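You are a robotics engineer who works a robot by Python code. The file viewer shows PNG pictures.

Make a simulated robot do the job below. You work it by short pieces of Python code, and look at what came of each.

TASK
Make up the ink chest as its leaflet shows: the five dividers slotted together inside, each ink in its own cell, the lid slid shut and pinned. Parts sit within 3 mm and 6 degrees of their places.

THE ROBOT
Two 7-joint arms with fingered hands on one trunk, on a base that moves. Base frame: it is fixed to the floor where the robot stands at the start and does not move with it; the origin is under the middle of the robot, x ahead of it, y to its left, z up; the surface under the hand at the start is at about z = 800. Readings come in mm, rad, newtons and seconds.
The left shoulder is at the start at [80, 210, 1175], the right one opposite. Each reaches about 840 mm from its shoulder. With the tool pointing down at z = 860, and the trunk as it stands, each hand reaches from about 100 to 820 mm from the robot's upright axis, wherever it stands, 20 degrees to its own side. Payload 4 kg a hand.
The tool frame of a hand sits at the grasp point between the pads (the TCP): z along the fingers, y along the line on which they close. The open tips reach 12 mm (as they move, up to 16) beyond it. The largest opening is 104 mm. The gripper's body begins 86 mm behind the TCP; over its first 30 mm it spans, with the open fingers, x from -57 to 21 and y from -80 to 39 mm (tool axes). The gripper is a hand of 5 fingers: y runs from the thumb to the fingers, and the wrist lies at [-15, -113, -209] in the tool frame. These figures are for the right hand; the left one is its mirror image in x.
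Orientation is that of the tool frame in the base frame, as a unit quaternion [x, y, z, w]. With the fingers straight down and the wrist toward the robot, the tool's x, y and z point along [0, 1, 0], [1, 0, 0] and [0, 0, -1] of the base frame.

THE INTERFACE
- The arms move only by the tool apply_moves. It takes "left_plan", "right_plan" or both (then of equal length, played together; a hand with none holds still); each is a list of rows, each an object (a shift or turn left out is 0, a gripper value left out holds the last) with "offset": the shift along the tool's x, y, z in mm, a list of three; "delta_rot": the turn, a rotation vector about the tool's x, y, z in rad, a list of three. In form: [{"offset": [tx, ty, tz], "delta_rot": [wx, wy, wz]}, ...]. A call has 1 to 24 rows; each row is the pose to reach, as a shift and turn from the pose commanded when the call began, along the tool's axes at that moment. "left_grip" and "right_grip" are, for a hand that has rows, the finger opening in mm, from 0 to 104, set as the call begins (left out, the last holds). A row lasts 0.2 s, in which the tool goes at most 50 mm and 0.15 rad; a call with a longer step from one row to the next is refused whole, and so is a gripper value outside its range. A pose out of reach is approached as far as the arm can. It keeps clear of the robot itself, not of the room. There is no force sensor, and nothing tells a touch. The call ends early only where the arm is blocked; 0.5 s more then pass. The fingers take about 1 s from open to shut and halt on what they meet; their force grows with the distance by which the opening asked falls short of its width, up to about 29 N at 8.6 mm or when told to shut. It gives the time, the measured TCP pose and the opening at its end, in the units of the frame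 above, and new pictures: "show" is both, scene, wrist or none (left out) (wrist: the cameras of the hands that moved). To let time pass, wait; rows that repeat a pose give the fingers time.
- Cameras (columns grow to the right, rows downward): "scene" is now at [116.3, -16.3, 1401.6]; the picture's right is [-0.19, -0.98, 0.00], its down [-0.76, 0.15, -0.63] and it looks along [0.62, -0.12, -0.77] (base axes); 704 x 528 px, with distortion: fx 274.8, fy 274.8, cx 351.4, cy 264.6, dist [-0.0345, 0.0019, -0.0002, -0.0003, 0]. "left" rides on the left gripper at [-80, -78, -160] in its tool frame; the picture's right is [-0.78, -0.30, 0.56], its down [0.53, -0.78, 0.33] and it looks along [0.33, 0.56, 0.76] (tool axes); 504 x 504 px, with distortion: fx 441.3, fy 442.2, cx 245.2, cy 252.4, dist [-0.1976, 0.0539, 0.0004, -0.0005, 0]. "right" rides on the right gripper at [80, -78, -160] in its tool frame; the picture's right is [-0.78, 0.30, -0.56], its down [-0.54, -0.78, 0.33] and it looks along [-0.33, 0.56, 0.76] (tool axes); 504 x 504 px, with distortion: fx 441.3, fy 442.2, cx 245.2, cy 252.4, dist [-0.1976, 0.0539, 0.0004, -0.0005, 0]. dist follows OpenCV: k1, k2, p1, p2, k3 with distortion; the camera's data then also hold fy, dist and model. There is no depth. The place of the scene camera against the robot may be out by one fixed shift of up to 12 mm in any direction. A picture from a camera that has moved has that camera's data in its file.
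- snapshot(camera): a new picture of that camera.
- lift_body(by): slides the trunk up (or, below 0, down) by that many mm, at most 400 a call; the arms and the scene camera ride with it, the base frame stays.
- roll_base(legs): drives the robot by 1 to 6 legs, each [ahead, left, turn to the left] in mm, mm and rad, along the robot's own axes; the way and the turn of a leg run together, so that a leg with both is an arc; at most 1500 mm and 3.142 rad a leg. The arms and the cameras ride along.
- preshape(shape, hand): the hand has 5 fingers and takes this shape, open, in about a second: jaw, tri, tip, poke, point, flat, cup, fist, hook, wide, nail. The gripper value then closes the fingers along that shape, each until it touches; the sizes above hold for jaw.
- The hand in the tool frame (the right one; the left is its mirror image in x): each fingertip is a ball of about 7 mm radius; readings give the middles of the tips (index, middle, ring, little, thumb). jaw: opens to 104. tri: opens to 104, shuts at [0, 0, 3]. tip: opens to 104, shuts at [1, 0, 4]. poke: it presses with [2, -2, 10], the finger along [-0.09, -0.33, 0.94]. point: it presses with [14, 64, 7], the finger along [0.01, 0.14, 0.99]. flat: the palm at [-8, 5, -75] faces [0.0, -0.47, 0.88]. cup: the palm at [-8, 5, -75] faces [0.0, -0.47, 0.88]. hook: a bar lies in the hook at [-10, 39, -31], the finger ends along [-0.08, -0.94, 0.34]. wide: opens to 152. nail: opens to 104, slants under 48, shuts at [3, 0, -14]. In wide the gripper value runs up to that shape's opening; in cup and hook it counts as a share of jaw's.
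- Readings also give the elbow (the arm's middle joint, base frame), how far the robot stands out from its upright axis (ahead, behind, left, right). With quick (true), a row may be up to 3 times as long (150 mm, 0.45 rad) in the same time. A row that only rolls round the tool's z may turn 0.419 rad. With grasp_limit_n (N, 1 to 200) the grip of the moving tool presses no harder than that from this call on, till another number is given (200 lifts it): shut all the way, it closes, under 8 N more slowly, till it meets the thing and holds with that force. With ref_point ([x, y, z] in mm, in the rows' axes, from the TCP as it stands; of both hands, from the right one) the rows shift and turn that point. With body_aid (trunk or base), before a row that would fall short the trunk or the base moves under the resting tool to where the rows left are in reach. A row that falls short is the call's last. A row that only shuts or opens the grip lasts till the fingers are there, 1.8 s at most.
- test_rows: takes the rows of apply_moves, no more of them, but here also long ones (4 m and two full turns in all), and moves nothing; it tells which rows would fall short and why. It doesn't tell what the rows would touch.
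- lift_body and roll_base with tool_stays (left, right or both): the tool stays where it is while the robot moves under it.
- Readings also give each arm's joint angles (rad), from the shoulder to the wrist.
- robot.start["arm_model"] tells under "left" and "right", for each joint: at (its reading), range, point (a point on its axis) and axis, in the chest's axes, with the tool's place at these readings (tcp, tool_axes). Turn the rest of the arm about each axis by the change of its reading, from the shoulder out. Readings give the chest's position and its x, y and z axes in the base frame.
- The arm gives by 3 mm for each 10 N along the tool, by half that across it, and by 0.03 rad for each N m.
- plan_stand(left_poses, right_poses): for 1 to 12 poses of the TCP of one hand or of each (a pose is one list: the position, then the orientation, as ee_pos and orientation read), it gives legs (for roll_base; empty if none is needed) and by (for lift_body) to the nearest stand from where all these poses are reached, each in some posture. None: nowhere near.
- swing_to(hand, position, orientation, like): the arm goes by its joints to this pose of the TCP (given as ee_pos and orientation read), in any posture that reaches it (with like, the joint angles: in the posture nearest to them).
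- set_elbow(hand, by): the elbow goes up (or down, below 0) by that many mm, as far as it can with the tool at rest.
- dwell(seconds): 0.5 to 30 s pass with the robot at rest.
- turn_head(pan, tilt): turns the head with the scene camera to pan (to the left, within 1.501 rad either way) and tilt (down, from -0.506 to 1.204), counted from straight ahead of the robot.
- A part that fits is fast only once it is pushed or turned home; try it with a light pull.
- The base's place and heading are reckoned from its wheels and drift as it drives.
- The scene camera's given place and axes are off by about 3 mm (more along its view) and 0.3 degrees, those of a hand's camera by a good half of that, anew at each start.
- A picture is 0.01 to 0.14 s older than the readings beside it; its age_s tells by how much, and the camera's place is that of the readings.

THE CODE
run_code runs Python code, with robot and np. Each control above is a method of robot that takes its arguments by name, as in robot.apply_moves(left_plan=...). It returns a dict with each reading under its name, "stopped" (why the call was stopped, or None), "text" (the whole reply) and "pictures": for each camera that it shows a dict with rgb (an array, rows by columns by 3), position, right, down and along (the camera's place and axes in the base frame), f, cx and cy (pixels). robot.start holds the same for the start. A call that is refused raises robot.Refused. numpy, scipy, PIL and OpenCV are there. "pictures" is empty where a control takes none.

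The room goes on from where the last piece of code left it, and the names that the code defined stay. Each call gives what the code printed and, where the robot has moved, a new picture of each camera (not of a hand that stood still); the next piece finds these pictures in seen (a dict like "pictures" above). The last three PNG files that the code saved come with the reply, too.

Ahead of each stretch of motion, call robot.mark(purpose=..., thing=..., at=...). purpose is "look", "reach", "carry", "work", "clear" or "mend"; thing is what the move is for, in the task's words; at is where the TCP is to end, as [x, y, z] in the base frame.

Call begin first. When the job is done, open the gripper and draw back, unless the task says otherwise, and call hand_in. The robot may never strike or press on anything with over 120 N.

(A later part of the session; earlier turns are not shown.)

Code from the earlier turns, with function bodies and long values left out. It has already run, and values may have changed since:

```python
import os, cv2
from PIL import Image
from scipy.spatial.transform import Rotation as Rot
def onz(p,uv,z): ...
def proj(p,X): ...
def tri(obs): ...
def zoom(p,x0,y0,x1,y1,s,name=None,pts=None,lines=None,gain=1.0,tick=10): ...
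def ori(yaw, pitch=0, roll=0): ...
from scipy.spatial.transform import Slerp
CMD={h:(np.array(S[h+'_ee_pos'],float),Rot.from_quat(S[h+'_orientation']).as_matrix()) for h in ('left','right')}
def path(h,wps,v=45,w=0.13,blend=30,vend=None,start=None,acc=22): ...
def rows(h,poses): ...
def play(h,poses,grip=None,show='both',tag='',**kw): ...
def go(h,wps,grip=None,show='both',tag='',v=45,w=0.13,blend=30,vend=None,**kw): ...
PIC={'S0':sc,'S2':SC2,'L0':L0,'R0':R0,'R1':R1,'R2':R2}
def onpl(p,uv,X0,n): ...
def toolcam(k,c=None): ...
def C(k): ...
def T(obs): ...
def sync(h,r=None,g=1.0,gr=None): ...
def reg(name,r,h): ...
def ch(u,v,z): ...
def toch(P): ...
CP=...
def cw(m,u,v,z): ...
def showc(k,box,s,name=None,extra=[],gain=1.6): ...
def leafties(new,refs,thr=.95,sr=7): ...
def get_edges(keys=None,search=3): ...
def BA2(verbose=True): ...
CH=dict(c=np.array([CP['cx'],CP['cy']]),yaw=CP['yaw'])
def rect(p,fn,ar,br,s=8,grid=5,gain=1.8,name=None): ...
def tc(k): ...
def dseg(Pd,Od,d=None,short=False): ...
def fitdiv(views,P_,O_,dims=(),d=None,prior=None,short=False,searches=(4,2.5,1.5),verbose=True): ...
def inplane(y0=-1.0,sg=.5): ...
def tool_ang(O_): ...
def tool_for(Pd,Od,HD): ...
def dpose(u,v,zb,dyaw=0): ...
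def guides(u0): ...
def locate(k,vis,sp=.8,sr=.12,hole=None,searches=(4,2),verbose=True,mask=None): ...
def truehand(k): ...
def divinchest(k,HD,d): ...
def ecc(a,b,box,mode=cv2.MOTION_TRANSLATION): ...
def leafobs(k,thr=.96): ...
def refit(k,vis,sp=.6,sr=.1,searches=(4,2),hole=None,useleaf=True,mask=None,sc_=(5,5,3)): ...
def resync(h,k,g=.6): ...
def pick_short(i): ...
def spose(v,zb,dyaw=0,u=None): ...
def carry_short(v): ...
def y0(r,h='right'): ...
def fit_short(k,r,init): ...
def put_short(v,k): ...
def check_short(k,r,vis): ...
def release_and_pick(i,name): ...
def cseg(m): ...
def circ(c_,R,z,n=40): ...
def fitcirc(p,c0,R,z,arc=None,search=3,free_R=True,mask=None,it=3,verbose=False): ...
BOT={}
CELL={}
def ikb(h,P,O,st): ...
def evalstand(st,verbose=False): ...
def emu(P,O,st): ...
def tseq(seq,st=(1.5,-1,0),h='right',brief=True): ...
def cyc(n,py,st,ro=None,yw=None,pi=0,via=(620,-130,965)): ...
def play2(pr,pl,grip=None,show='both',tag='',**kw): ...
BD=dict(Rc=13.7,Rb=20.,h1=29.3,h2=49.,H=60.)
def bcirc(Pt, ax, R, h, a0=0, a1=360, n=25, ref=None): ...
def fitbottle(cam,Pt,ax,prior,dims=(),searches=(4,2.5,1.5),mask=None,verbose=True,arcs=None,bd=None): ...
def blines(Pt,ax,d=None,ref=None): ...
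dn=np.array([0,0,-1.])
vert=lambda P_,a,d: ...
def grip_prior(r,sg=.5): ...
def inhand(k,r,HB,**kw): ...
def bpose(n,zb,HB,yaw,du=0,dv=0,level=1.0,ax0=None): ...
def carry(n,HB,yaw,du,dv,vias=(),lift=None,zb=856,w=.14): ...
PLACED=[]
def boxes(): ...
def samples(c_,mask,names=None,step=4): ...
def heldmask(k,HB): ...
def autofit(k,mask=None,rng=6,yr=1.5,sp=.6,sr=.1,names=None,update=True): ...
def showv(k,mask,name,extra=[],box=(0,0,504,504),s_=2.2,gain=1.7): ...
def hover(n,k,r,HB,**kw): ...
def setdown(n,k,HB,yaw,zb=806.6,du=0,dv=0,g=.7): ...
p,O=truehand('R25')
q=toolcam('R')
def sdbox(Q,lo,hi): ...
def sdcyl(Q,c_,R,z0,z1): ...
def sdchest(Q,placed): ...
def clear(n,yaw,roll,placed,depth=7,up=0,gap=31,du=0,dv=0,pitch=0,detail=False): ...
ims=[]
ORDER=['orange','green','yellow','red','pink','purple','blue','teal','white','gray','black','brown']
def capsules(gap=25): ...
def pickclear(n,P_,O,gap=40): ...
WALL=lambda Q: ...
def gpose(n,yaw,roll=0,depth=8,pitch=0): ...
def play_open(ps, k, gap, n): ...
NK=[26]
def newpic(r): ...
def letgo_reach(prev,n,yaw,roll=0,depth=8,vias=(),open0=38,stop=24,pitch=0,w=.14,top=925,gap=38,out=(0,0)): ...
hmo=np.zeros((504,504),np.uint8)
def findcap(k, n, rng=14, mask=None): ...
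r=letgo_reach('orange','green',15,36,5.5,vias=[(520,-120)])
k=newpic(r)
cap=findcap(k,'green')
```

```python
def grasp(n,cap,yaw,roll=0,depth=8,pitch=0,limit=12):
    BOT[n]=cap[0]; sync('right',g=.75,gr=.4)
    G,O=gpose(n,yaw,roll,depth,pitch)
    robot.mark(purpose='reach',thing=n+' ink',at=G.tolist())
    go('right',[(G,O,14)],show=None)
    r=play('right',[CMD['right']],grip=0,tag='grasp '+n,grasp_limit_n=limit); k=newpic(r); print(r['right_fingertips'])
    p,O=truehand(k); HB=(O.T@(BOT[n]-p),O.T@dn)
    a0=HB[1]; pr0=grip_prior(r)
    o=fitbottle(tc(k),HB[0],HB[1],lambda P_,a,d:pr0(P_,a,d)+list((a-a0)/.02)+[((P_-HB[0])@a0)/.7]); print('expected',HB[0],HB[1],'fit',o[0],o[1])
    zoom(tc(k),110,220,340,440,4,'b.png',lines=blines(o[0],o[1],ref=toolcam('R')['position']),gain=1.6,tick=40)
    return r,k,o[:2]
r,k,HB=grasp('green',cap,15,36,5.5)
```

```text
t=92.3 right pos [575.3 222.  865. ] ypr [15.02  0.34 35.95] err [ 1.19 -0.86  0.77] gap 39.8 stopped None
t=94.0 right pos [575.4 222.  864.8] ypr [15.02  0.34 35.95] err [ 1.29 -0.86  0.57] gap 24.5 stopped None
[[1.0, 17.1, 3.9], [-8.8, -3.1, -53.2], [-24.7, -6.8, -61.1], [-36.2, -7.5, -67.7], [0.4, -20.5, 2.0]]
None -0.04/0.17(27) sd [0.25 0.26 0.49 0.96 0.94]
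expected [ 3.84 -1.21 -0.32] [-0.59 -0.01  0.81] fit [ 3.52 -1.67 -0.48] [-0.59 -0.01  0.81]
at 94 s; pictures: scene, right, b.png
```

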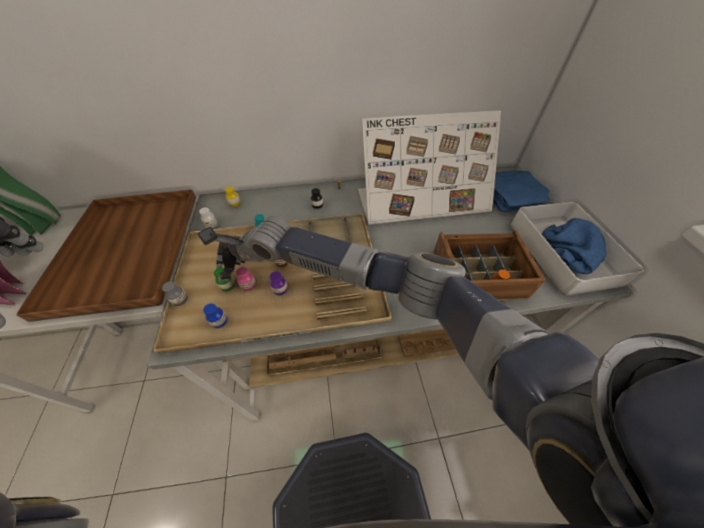

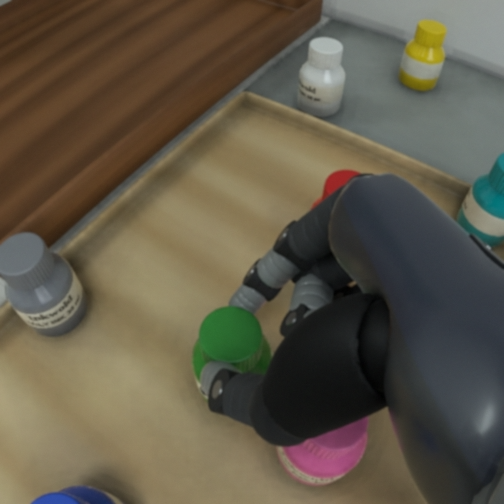

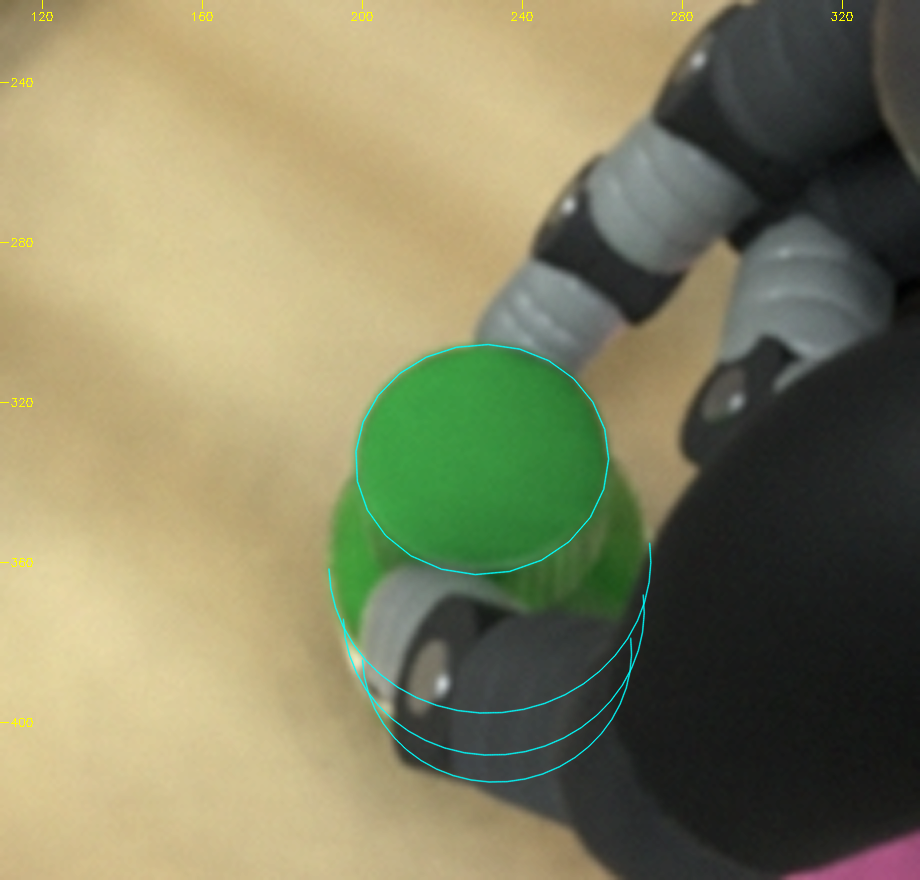

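```python
def hover(n,r,HB,sa=.03,**kw):
    k=newpic(r); a0=HB[1]; pr0=grip_prior(r)
    o=fitbottle(tc(k),HB[0],HB[1],lambda P_,a,d:pr0(P_,a,d)+list((a-a0)/sa)+[((P_-HB[0])@a0)/1.]); print('in hand',o[0],o[1],'turned %.1f'%np.degrees(np.arccos(min(1,o[1]@a0)))); HB=o[:2]
    mk=heldmask(k,HB); p,O=autofit(k,mk,**kw)
    bot=toch(p+O@(HB[0]+HB[1]*BD['H'])); tp=toch(p+O@HB[0]); print('bottom off cell',bot[:2]-CELL[n],'z %.1f'%bot[2],'top off',tp[:2]-CELL[n])
    showv(k,mk,'a.png',extra=[(l,(0,255,0)) for l in blines(p+O@HB[0],O@HB[1],ref=C(k)['position'])])
    cs=C('S'+k[1:]); u=proj(cs,p).astype(int); zoom(cs,u[0]-35,u[1]-25,u[0]+35,u[1]+35,10,'b.png',lines=[(l,(0,255,0)) for l in blines(p+O@HB[0],O@HB[1],ref=cs['position'])],gain=1.8)
    return k,HB
r=carry('green',HB,45,4,-4,vias=[(530,-100)],zb=855)
k,HB=hover('green',r,HB)
```

```text
t=99.1 right pos [ 452.7 -368.4  913.3] ypr [36.37  0.7  36.13] err [-0.24 -1.8  -1.75] gap 22.5 stopped None
None -0.03/0.23(29) sd [0.3  0.29 0.6  1.19 1.18]
in hand [ 3.93 -0.62  0.32] [-0.6  -0.02  0.8 ] turned 0.9
R29 score 11.8 (next 9.7) n 118 med|e| 0.26 dp [ 0.    0.35  0.48 -0.    0.04 -0.03] chest moved [-0.14 -0.7  -0.23]
bottom off cell [ 4.39 -4.64] z 852.2 top off [ 4.11 -4.05]
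at 99 s; pictures: scene, right, a.png, b.png
```

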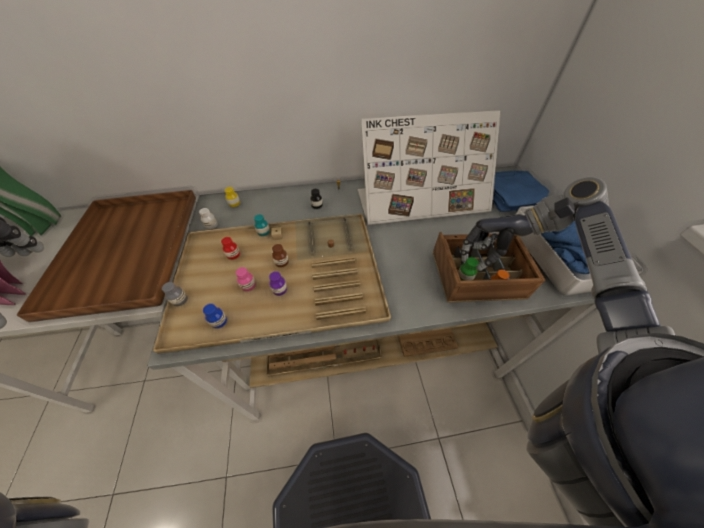

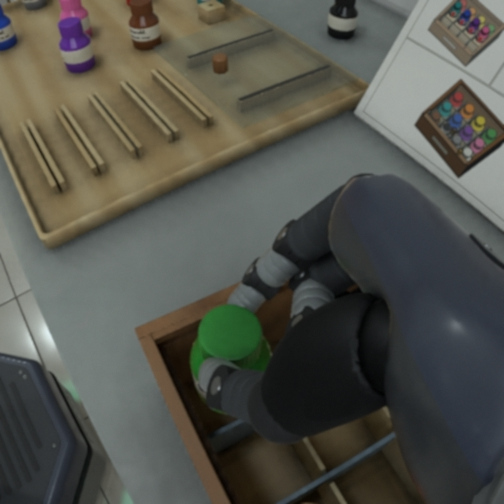

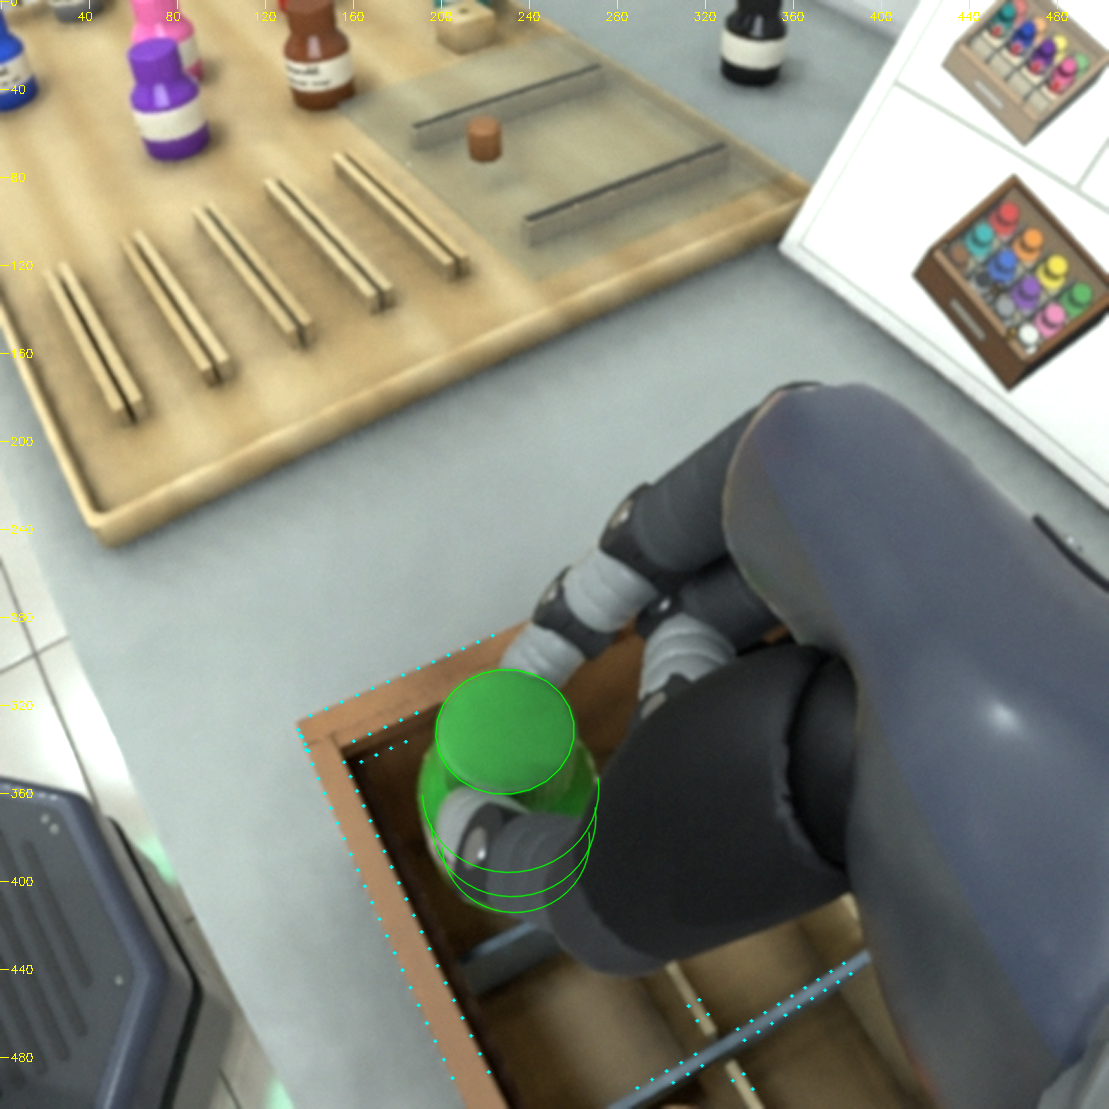

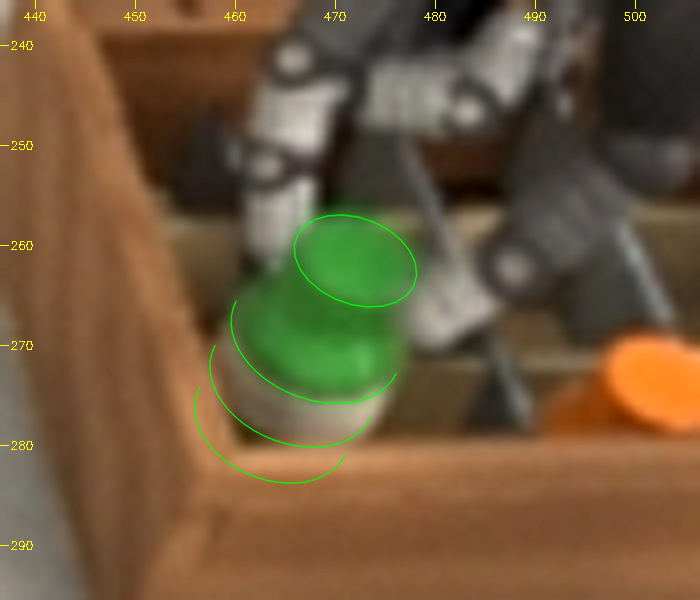

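```python
def setdown(n,k,HB,yaw,zb=806.6,du=0,dv=0,g=.7,e=(0,0)):
    resync('right',k,g)
    robot.mark(purpose='carry',thing=n+' ink',at=bpose(n,zb,HB,yaw,du,dv)[0].tolist())
    return go('right',[bpose(n,850,HB,yaw,e[0],e[1])+(6,),bpose(n,838,HB,yaw,e[0],e[1])+(8,),bpose(n,zb,HB,yaw,du,dv)+(13,)],blend=[1.5,3],tag='set '+n,vend=3)
def seated(n,r,HB):
    k=newpic(r); a0=HB[1]; pr0=grip_prior(r)
    o=fitbottle(tc(k),HB[0],HB[1],lambda P_,a,d:pr0(P_,a,d)+list((a-a0)/.02)+[((P_-HB[0])@a0)/1.],arcs=[('Rc',None,-180,180)],verbose=False); HB=o[:2]
    mk=heldmask(k,HB); p,O=autofit(k,mk,rng=4.5,yr=1)
    tp=toch(p+O@HB[0]); print('cap top off cell',tp[:2]-CELL[n],'z %.1f'%tp[2],'in hand',HB[0])
    showv(k,mk,'a.png',extra=[(bcirc(p+O@HB[0],O@HB[1],13.7,0),(0,255,0))]); return k
r=setdown('green',k,HB,45,du=1.2,dv=-1.2,e=(.6,-.6))
k=seated('green',r,HB)
```

```text
t=100.7 right pos [ 449.7 -364.4  868. ] ypr [36.    0.68 36.73] err [-0.66  0.83  0.97] gap 22.5 stopped None
R30 score 10.3 (next 8.7) n 155 med|e| 0.23 dp [ 0.02  0.91  1.23 -0.02  0.05 -0.03] chest moved [-0.05 -0.05  0.2 ]
cap top off cell [ 1.04 -1.11] z 869.0 in hand [ 3.69 -0.99 -0.45]
at 101 s; pictures: scene, right, a.png
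```

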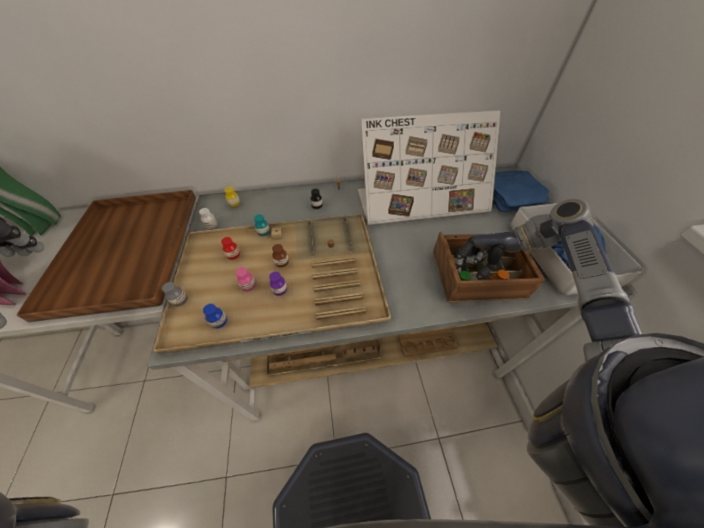

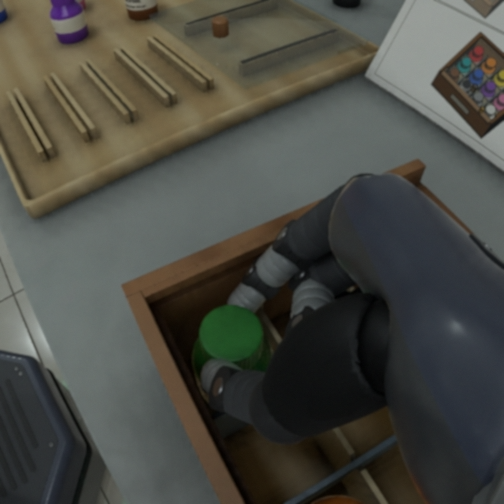

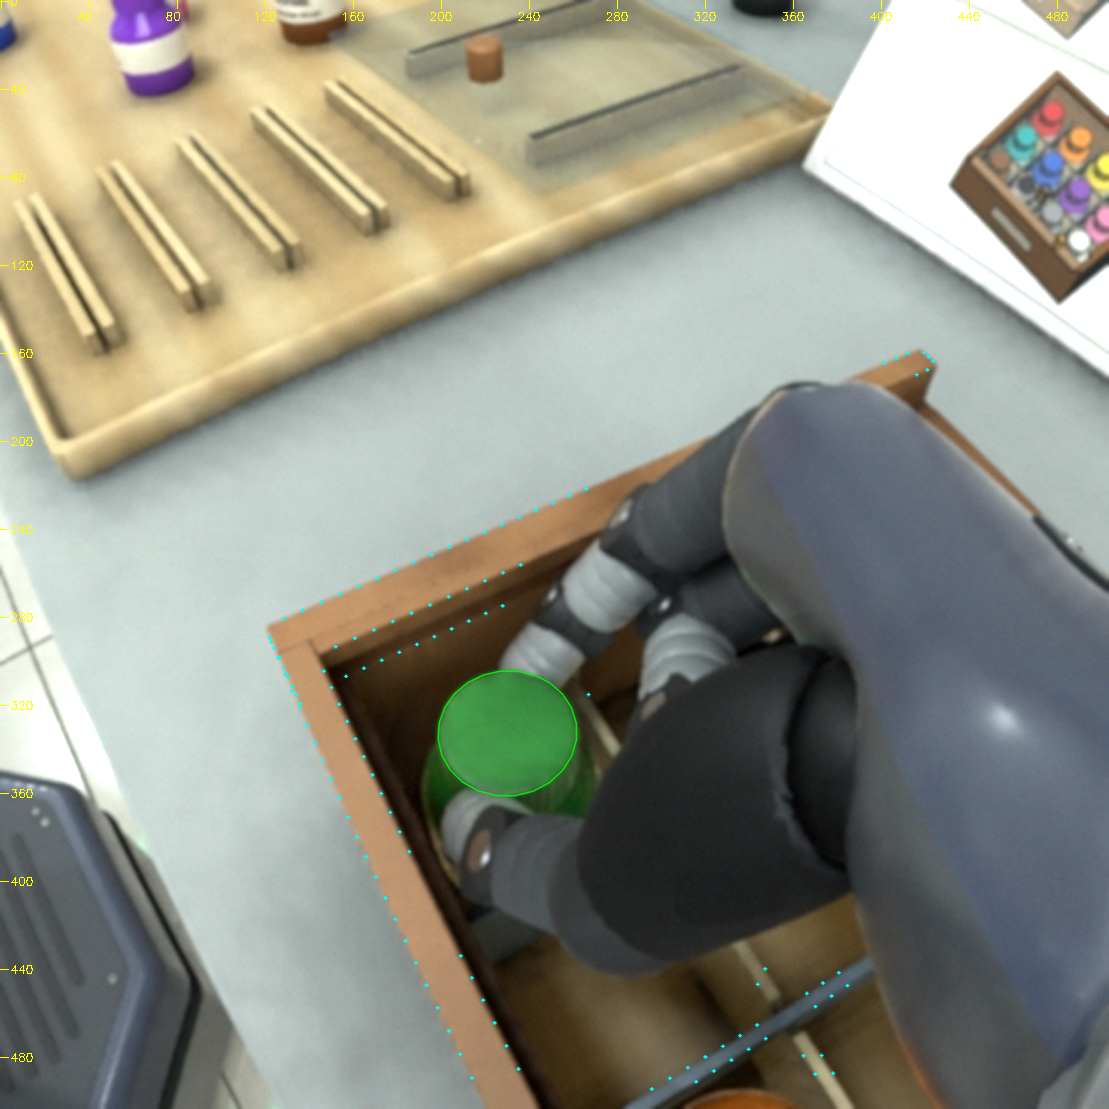

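```python
for y_ in (-50,-45,-40): print([clear('red',y_,-38,['orange','green'],5.5,0,g_,1,1,detail=True) for g_ in (25,30)])
resync('right',k,.5)
r=letgo_reach('green','red',78,-38,5.5,vias=[(560,-100)],open0=31,out=(6,-6),top=935)
if r: k=newpic(r); cap=findcap(k,'red')
```

```text
[(np.float64(-1.1811433877791728), 'index'), (np.float64(-3.0962544955766305), 'index')]
[(np.float64(0.8377487949658331), 'index'), (np.float64(-0.9300181580005358), 'index')]
[(np.float64(-0.8718469709428032), 'thumb'), (np.float64(-2.580593730387906), 'thumb')]
clearance at pick 54.2
t=102.0 right pos [ 449.9 -364.4  868.4] ypr [35.93  0.55 36.66] err [-0.18  0.49  1.67] gap 30.2 stopped None
t=103.3 right pos [ 457.2 -365.   932.2] ypr [36.31  0.89 36.23] err [-0.52  0.02  0.41] gap 29.0 stopped None
t=107.5 right pos [678.6 217.7 888.7] ypr [ 78.09  -0.01 -38.15] err [0.14 0.23 0.54] gap 35.1 stopped None
red cap at [680.76 215.84] moved [ 0.53 -1.05] score 2.97 res 0.17
at 108 s; pictures: scene, right, b.png
```

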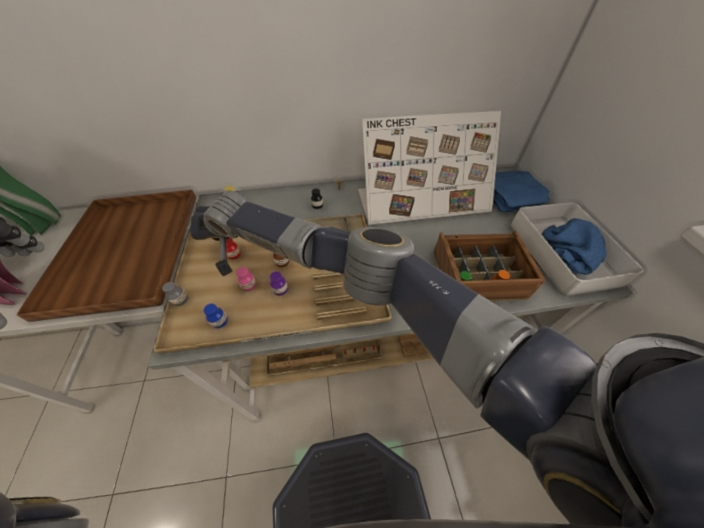

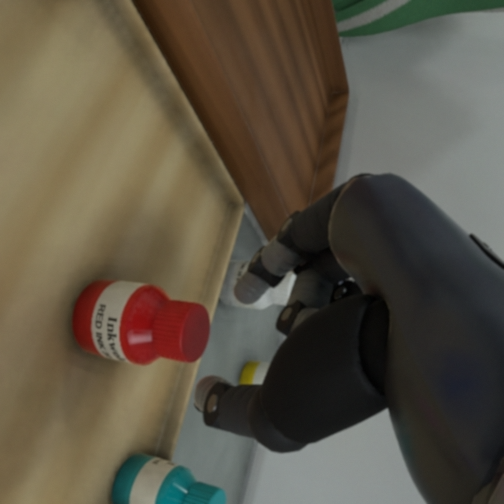

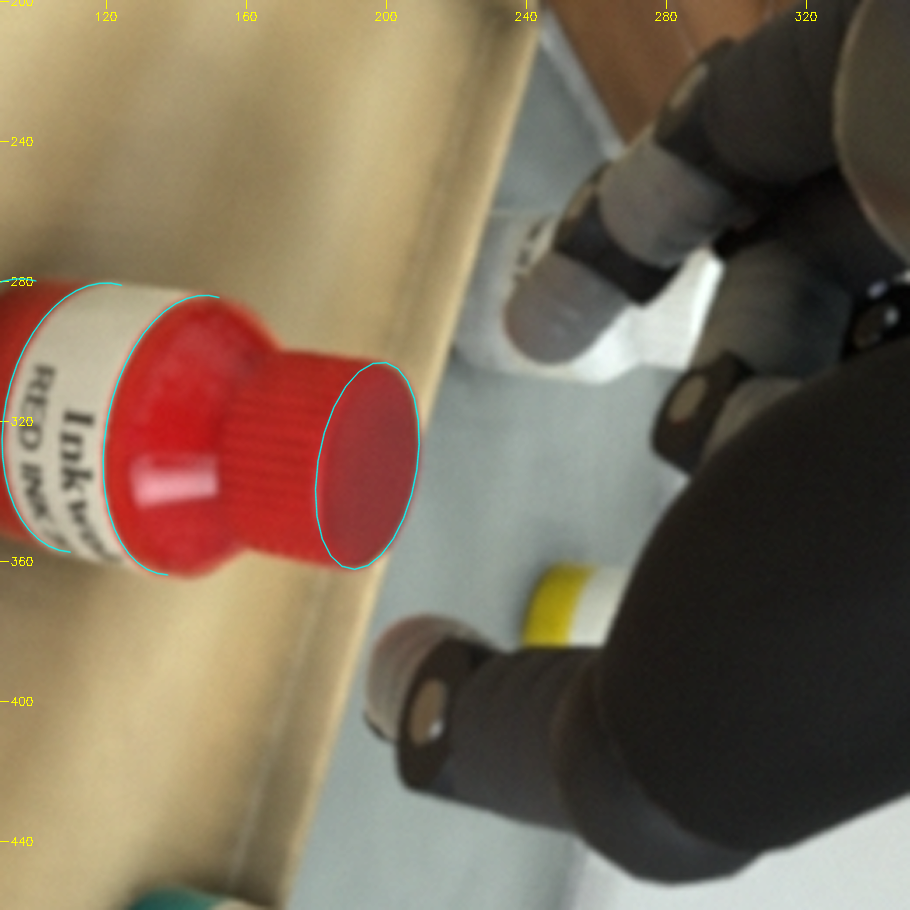

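```python
r,k,HB=grasp('red',(np.array([680.5,216.2,867.3]),),78,-38,5.5)
if 21<r['right_finger_gap']<30:
    r=carry('red',HB,-45,4,4,vias=[(560,-120)],zb=856,lift=(-5,-8))
    if r: k,HB=hover('red',r,HB)
```

```text
t=108.3 right pos [677.8 216.  863. ] ypr [ 77.98   0.02 -38.14] err [-0.93 -0.78 -1.16] gap 35.1 stopped None
t=109.6 right pos [677.9 215.6 862.5] ypr [ 77.94  -0.09 -38.05] err [-0.83 -1.18 -1.66] gap 21.9 stopped None
[[0.7, 16.8, 3.5], [-9.2, -2.7, -52.0], [-25.5, -7.2, -60.6], [-35.4, -7.3, -66.6], [-0.5, -20.5, 2.9]]
None -0.20/0.27(22) h1 0.69/0.32(10) h2 -0.21/0.09(10) sd [0.11 0.15 0.23 0.3  0.25]
expected [-4.86  1.12 -2.29] [0.62 0.   0.79] fit [-4.59 -1.94 -1.71] [0.64 0.01 0.77]
t=115.6 right pos [ 432.5 -500.7  913.2] ypr [-53.6   -0.33 -39.51] err [-0.08  0.12 -1.05] gap 21.2 stopped None
None -0.17/0.34(22) h1 0.52/0.22(10) h2 -0.14/0.09(10) sd [0.11 0.15 0.23 0.28 0.24]
in hand [-4.65 -2.17 -2.24] [0.63 0.02 0.78] turned 1.0
R33 score 10.4 (next 10.0) n 307 med|e| 0.41 dp [ 0.19  0.02 -0.08  0.    0.13  0.04] chest moved [-0.68 -0.65  0.15]
bottom off cell [4.69 3.99] z 856.0 top off [4.38 5.17]
at 116 s; pictures: scene, right, a.png, b.png
```

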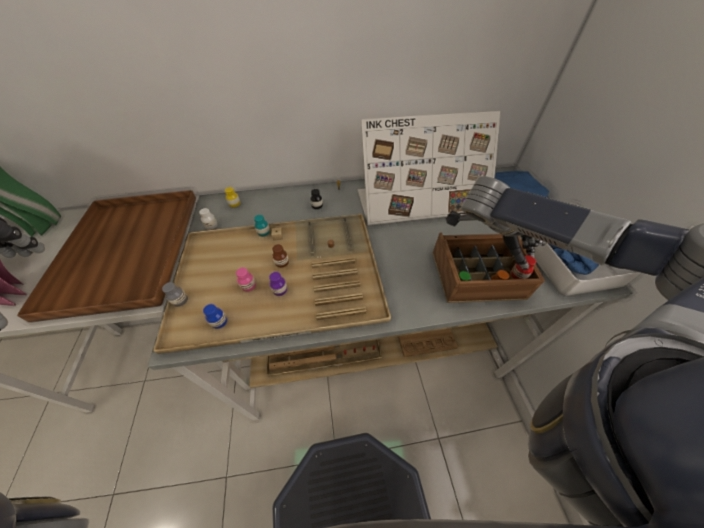

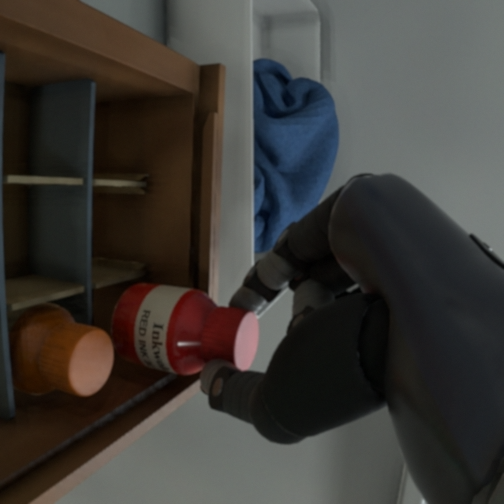

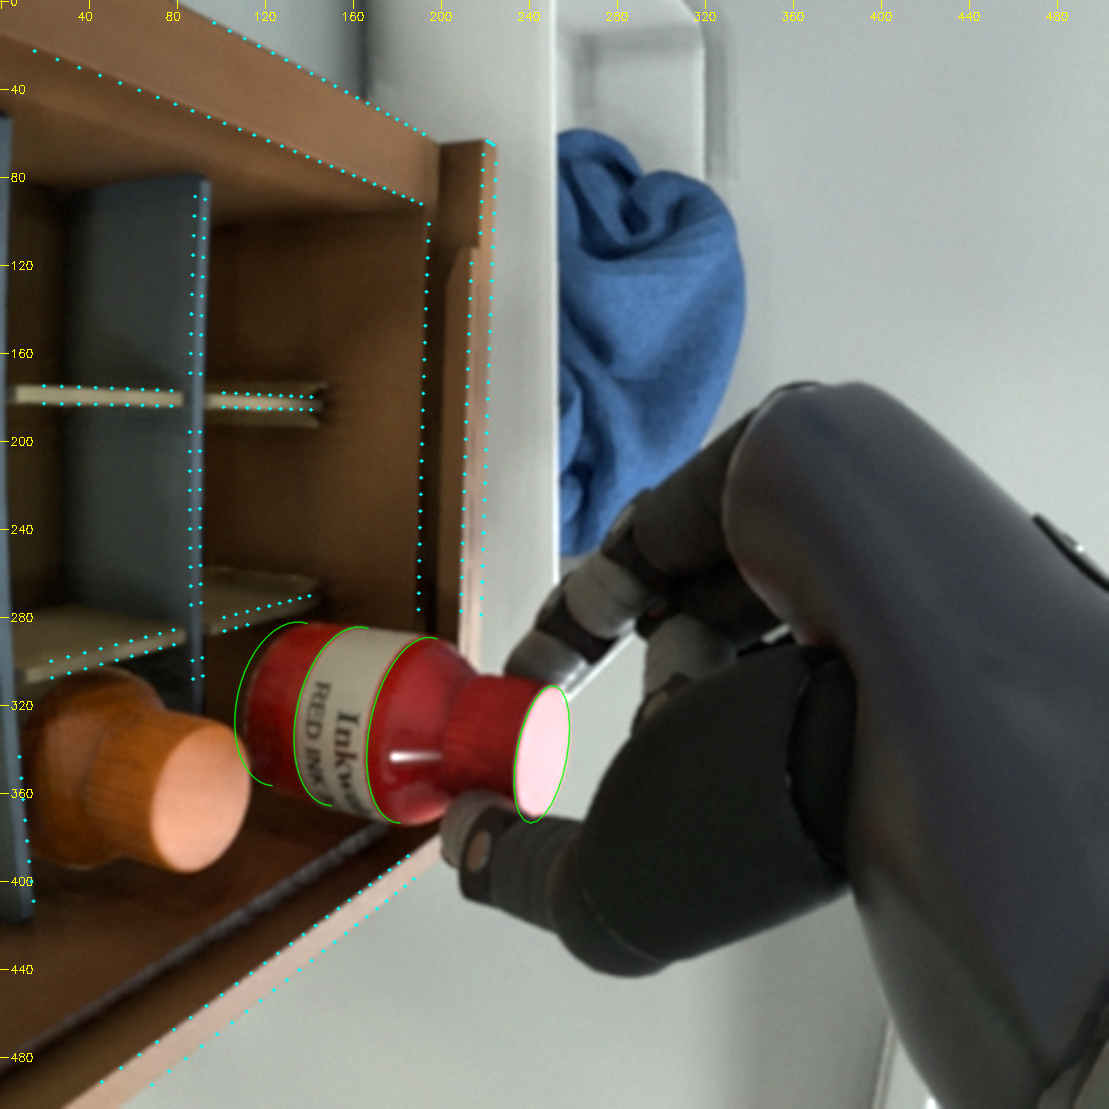

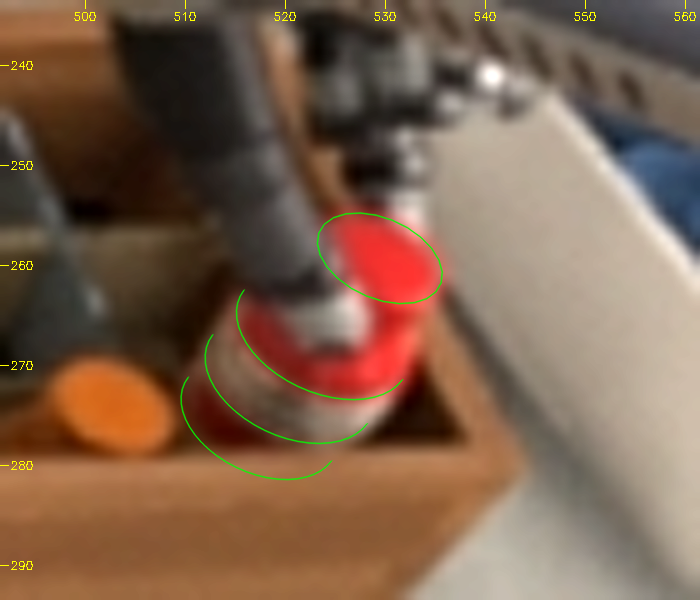

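```python
print(r['right_elbow'],r['right_joint angles'])
r=setdown('red',k,HB,-45,du=1.0,dv=1.0,e=(.3,.3))
k=seated('red',r,HB); print(r['right_elbow'],r['right_joint angles'])
```

```text
[209.7, -480.7, 1161.0] [1.065, 1.496, -1.815, 1.499, 0.735, -1.798, 1.155]
t=117.0 right pos [ 428.2 -503.8  865.1] ypr [-53.63  -1.4  -38.93] err [-0.34  0.6   0.71] gap 20.9 stopped None
R34 score 12.0 (next 10.9) n 337 med|e| 0.36 dp [-0.21 -0.02  0.1  -0.02  0.09 -0.03] chest moved [ 0.64  1.23 -0.12]
cap top off cell [-0.45 -1.69] z 870.0 in hand [-6.05 -1.44 -1.28]
[203.5, -481.1, 1133.1] [1.073, 1.405, -1.88, 1.447, 0.679, -1.716, 1.187]
at 117 s; pictures: scene, right, a.png
```

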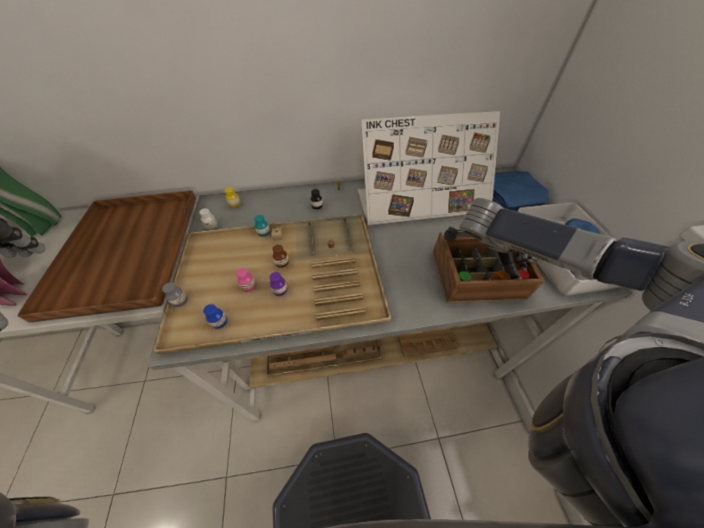

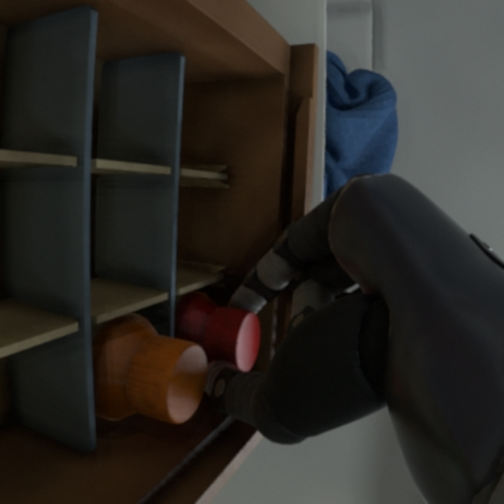

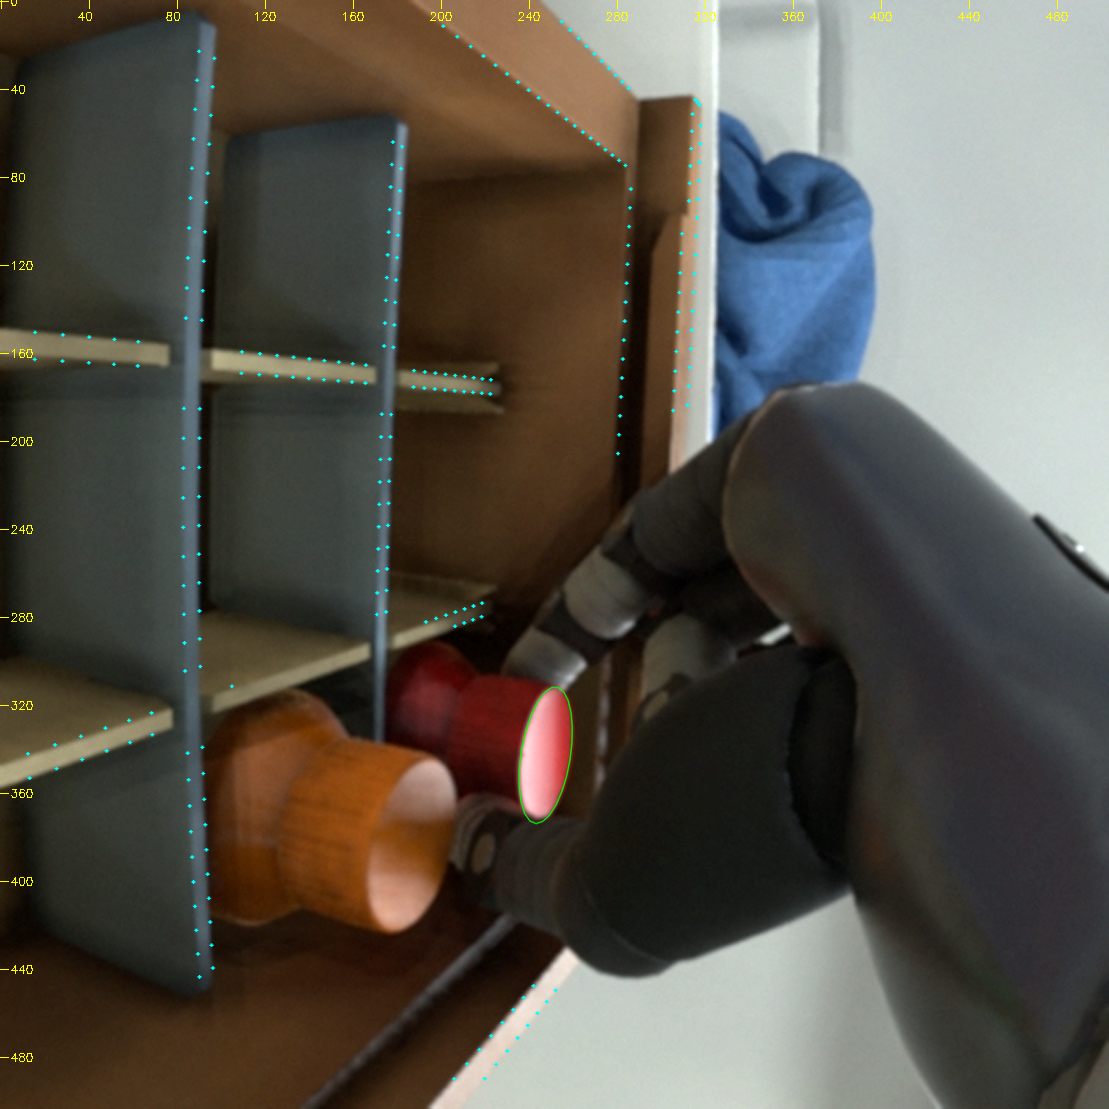

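```python
print(onz(C('R25'),(22,108),0),onz(C('R26'),(31,99),0),onz(C('S0'),(256,417),0),tri([(C('R25'),(38,89)),(C('S0'),(250,403))]),tri([(C('R26'),(44,82)),(C('S0'),(250,403))]))
print('shelf corner',[onz(C('S0'),(250,386),z).round() for z in (120,160,200)])
ORDER=['orange','green','red','yellow','pink','purple','blue','teal','white','gray','black','brown']
for n in ORDER[3:]:
    if n in('white','brown'): continue
    pl=ORDER[:ORDER.index(n)]
    print(n,' '.join('%d:%.1f'%(y_,clear(n,y_,0,pl,7,gap=35,pitch=5 if n=='yellow' else 0)) for y_ in range(-85,90,10)))
print([clear('white',y_,ro,ORDER[:8],5.5,0,g_,-1,-1,detail=True) for y_ in (-45,) for ro in (33,36,39) for g_ in (25,30)])
print([clear('brown',y_,ro,ORDER[:11],5.5,0,g_,-1,1,detail=True) for y_ in (45,) for ro in (-36,-39) for g_ in (25,30)])
```

```text
[429.87 354.07   0.  ] [430.32 356.78   0.  ] [427.87 363.38   0.  ] (array([463.15, 364.78,  85.39]), [6.82, 6.82]) (array([461.08, 366.38,  75.2 ]), [11.61, 11.61])
shelf corner [array([532., 359., 120.]), array([519., 347., 160.]), array([506., 335., 200.])]
yellow -85:-6.2 -75:-4.5 -65:-1.5 -55:-6.0 -45:-9.5 -35:-13.1 -25:-13.0 -15:-13.5 -5:-14.0 5:-14.0 15:-13.5 25:-13.0 35:-13.3 45:-9.6 55:-6.0 65:-1.5 75:-4.5 85:-6.2
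pink -85:-13.8 -75:-14.3 -65:-14.4 -55:-14.6 -45:-10.9 -35:-7.6 -25:-2.4 -15:-2.5 -5:-4.2 5:-4.2 15:-2.5 25:-2.8 35:-8.1 45:-11.6 55:-13.3 65:-13.3 75:-12.6 85:-12.7
purple -85:-4.2 -75:-2.5 -65:0.9 -55:5.2 -45:7.7 -35:5.2 -25:0.9 -15:-2.5 -5:-4.2 5:-4.2 15:-2.5 25:0.9 35:5.2 45:7.7 55:5.4 65:0.4 75:-3.3 85:-5.3
blue -85:-4.2 -75:-2.5 -65:0.9 -55:5.2 -45:7.7 -35:5.2 -25:0.9 -15:-2.5 -5:-4.2 5:-4.2 15:-2.5 25:0.9 35:5.2 45:7.7 55:5.4 65:0.4 75:-3.3 85:-5.3
teal -85:-12.7 -75:-12.6 -65:-13.3 -55:-13.5 -45:-10.2 -35:-5.8 -25:-0.1 -15:-2.5 -5:-4.2 5:-4.2 15:-2.5 25:-2.1 35:-7.3 45:-10.9 55:-14.6 65:-14.4 75:-14.3 85:-13.8
gray -85:-4.2 -75:-2.5 -65:0.0 -55:-4.6 -45:-8.5 -35:-10.6 -25:-12.1 -15:-12.8 -5:-13.5 5:-13.5 15:-12.8 25:-12.1 35:-10.6 45:-8.5 55:-4.2 65:0.4 75:-3.3 85:-5.3
black -85:-4.2 -75:-2.5 -65:0.0 -55:-4.6 -45:-8.5 -35:-10.6 -25:-12.1 -15:-12.8 -5:-13.5 5:-13.5 15:-12.8 25:-12.1 35:-10.6 45:-8.5 55:-4.2 65:0.4 75:-3.3 85:-5.3
[(np.float64(0.0334675573555252), 'thumb'), (np.float64(-1.6573328741812077), 'index'), (np.float64(0.43077839838917953), 'index'), (np.float64(-1.3369885545771893), 'index'), (np.float64(0.577521937898231), 'thumb'), (np.float64(-1.028605882712199), 'index')]
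[(np.float64(0.43077839838917953), 'index'), (np.float64(-1.3369885545771893), 'index'), (np.float64(0.577521937898231), 'thumb'), (np.float64(-1.028605882712199), 'index')]
at 117 s; pictures: none, as the robot has not moved
```

```python
for n in ('yellow','pink','teal','gray','black'):
    pl=ORDER[:ORDER.index(n)]; out=[]
    for ro in (-20,-12,0,12,20):
        for ys in (range(-85,0,5),range(0,90,5)):
            c_,y_=max((clear(n,y_,ro,pl,6.5,gap=32),y_) for y_ in ys); out.append('(%d,%d):%.1f'%(y_,ro,c_))
    print(n,' '.join(out))
def cyc2(n,py,st,yw,ro,pi=0,via=(640,-130,965)):
    Op=ori(py,pi,ro); Oq=ori(CH['yaw']+yw,pi,ro); b=BOT[n]+[0,0,-3]; Om=ori(.5*(py+CH['yaw']+yw),pi,ro)
    up=CMD['right']
    seq=[(via,Om),(b+[0,0,55],Op),(b,Op),(b+[-20,-8,88],Op),(via,Om),(ch(*CELL[n],968),Oq),(ch(*CELL[n],865),Oq),(ch(*CELL[n],935),Oq)]
    ps=[(up[0]+[0,0,80],up[1]),(np.array([500,-300,960.]),ori(0))]+[emu(P,O,st) for P,O in seq]
    r=robot.test_rows(right_plan=rows('right',ps)); print(n,py,yw,ro,':',r['text'].split('\n')[0][:150])
st=(155,165,10)
cyc2('yellow',40,st,-60,-12,3); cyc2('yellow',50,st,-55,-20); cyc2('yellow',0,st,60,12,3); cyc2('yellow',20,st,-65,0,4)
```

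```text
yellow (-55,-20):0.1 (70,-20):-4.0 (-60,-12):1.0 (70,-12):-2.1 (-65,0):0.8 (65,0):0.8 (-70,12):-2.1 (60,12):1.0 (-70,20):-3.4 (55,20):0.1
pink (-5,-20):-2.3 (0,-20):-3.1 (-10,-12):-1.5 (15,-12):-2.3 (-20,0):0.1 (20,0):0.1 (-25,12):-0.0 (25,12):2.2 (-30,20):0.1 (25,20):4.4
teal (-25,-20):4.4 (30,-20):0.1 (-25,-12):3.4 (25,-12):-0.0 (-25,0):0.5 (20,0):0.1 (-20,12):-1.3 (15,12):-1.2 (-15,20):-3.0 (5,20):-2.3
gray (-70,-20):-2.4 (60,-20):0.3 (-70,-12):-1.3 (60,-12):0.8 (-65,0):0.8 (65,0):1.3 (-65,12):3.2 (70,12):0.8 (-65,20):4.4 (75,20):-0.4
black (-70,-20):-2.4 (60,-20):0.3 (-70,-12):-1.3 (60,-12):0.8 (-65,0):0.8 (65,0):1.3 (-65,12):3.2 (70,12):0.8 (-65,20):4.4 (75,20):-0.4
yellow 40 -60 -12 : every row is in reach
yellow 50 -55 -20 : every row is in reach
yellow 0 60 12 : every row is in reach
yellow 20 -65 0 : every row is in reach
at 117 s; pictures: scene
```

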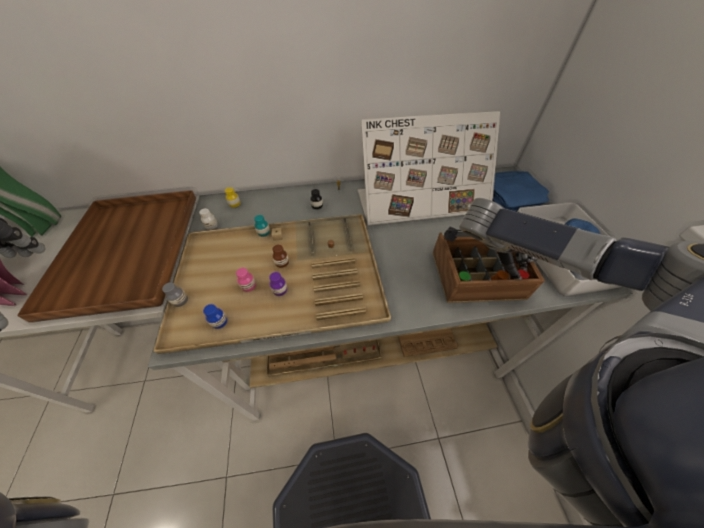

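```python
resync('right',k,.4)
p0,O0=CMD['right']
robot.mark(purpose='clear',thing='red ink',at=(p0+[20,30,90]).tolist())
play('right',[(p0,O0)],grip=31,show=None); PLACED.append('red')
sl=Slerp([0,1],Rot.from_matrix([O0,ori(-25,3,-12)]))
r=go('right',[(p0+[1,1,26],O0,16),(p0+[8,8,70],O0),(np.array([480,-400,955.]),sl(1).as_matrix())],blend=[8,20],tag='up')
k=newpic(r); print(r['stands out'],r['right_elbow'],r['left_elbow'])
p,O=autofit(k,cv2.dilate(hmo,np.ones((9,9),np.uint8)),rng=4.5,yr=1)
def caps(k,names,mask=None):
    out={}
    for n in names:
        try:
            cc,R_,e=fitcirc(C(k),ch(*CELL[n],869.3),13.7,869.3,free_R=False,mask=hmo if mask is None else mask,search=4); out[n]=(toch(np.r_[cc,0])[:2]-CELL[n]).round(1).tolist()+[round(e,2)]
        except Exception as ex: out[n]=None
    print(out)
caps(k,PLACED)
showv(k,hmo,'a.png',extra=[(circ(ch(*CELL[n],0),13.7,869.3),(0,255,0)) for n in PLACED])
```

```text
t=118.3 right pos [ 429.6 -503.6  863.8] ypr [-53.46  -1.58 -38.87] err [ 1.22  0.6  -0.9 ] gap 31.9 stopped None
t=121.7 right pos [ 481.  -399.7  952.1] ypr [-24.85   2.82 -12.02] err [ 1.   0.3 -2.9] gap 33.4 stopped None
[530.0, 270.0, 574.0, 570.0] [139.4, -505.1, 1150.9] [71.5, 510.5, 1177.0]
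R35 score 11.6 (next 9.0) n 427 med|e| 0.26 dp [ 0.96 -0.36 -0.89 -0.03 -0.05 -0.01] chest moved [-3.04 -3.82 -0.39]
{'orange': [0.1, -0.3, np.float64(0.05)], 'green': [0.5, -0.6, np.float64(0.22)], 'red': [-1.4, 0.0, np.float64(0.05)]}
at 122 s; pictures: scene, right, a.png
```

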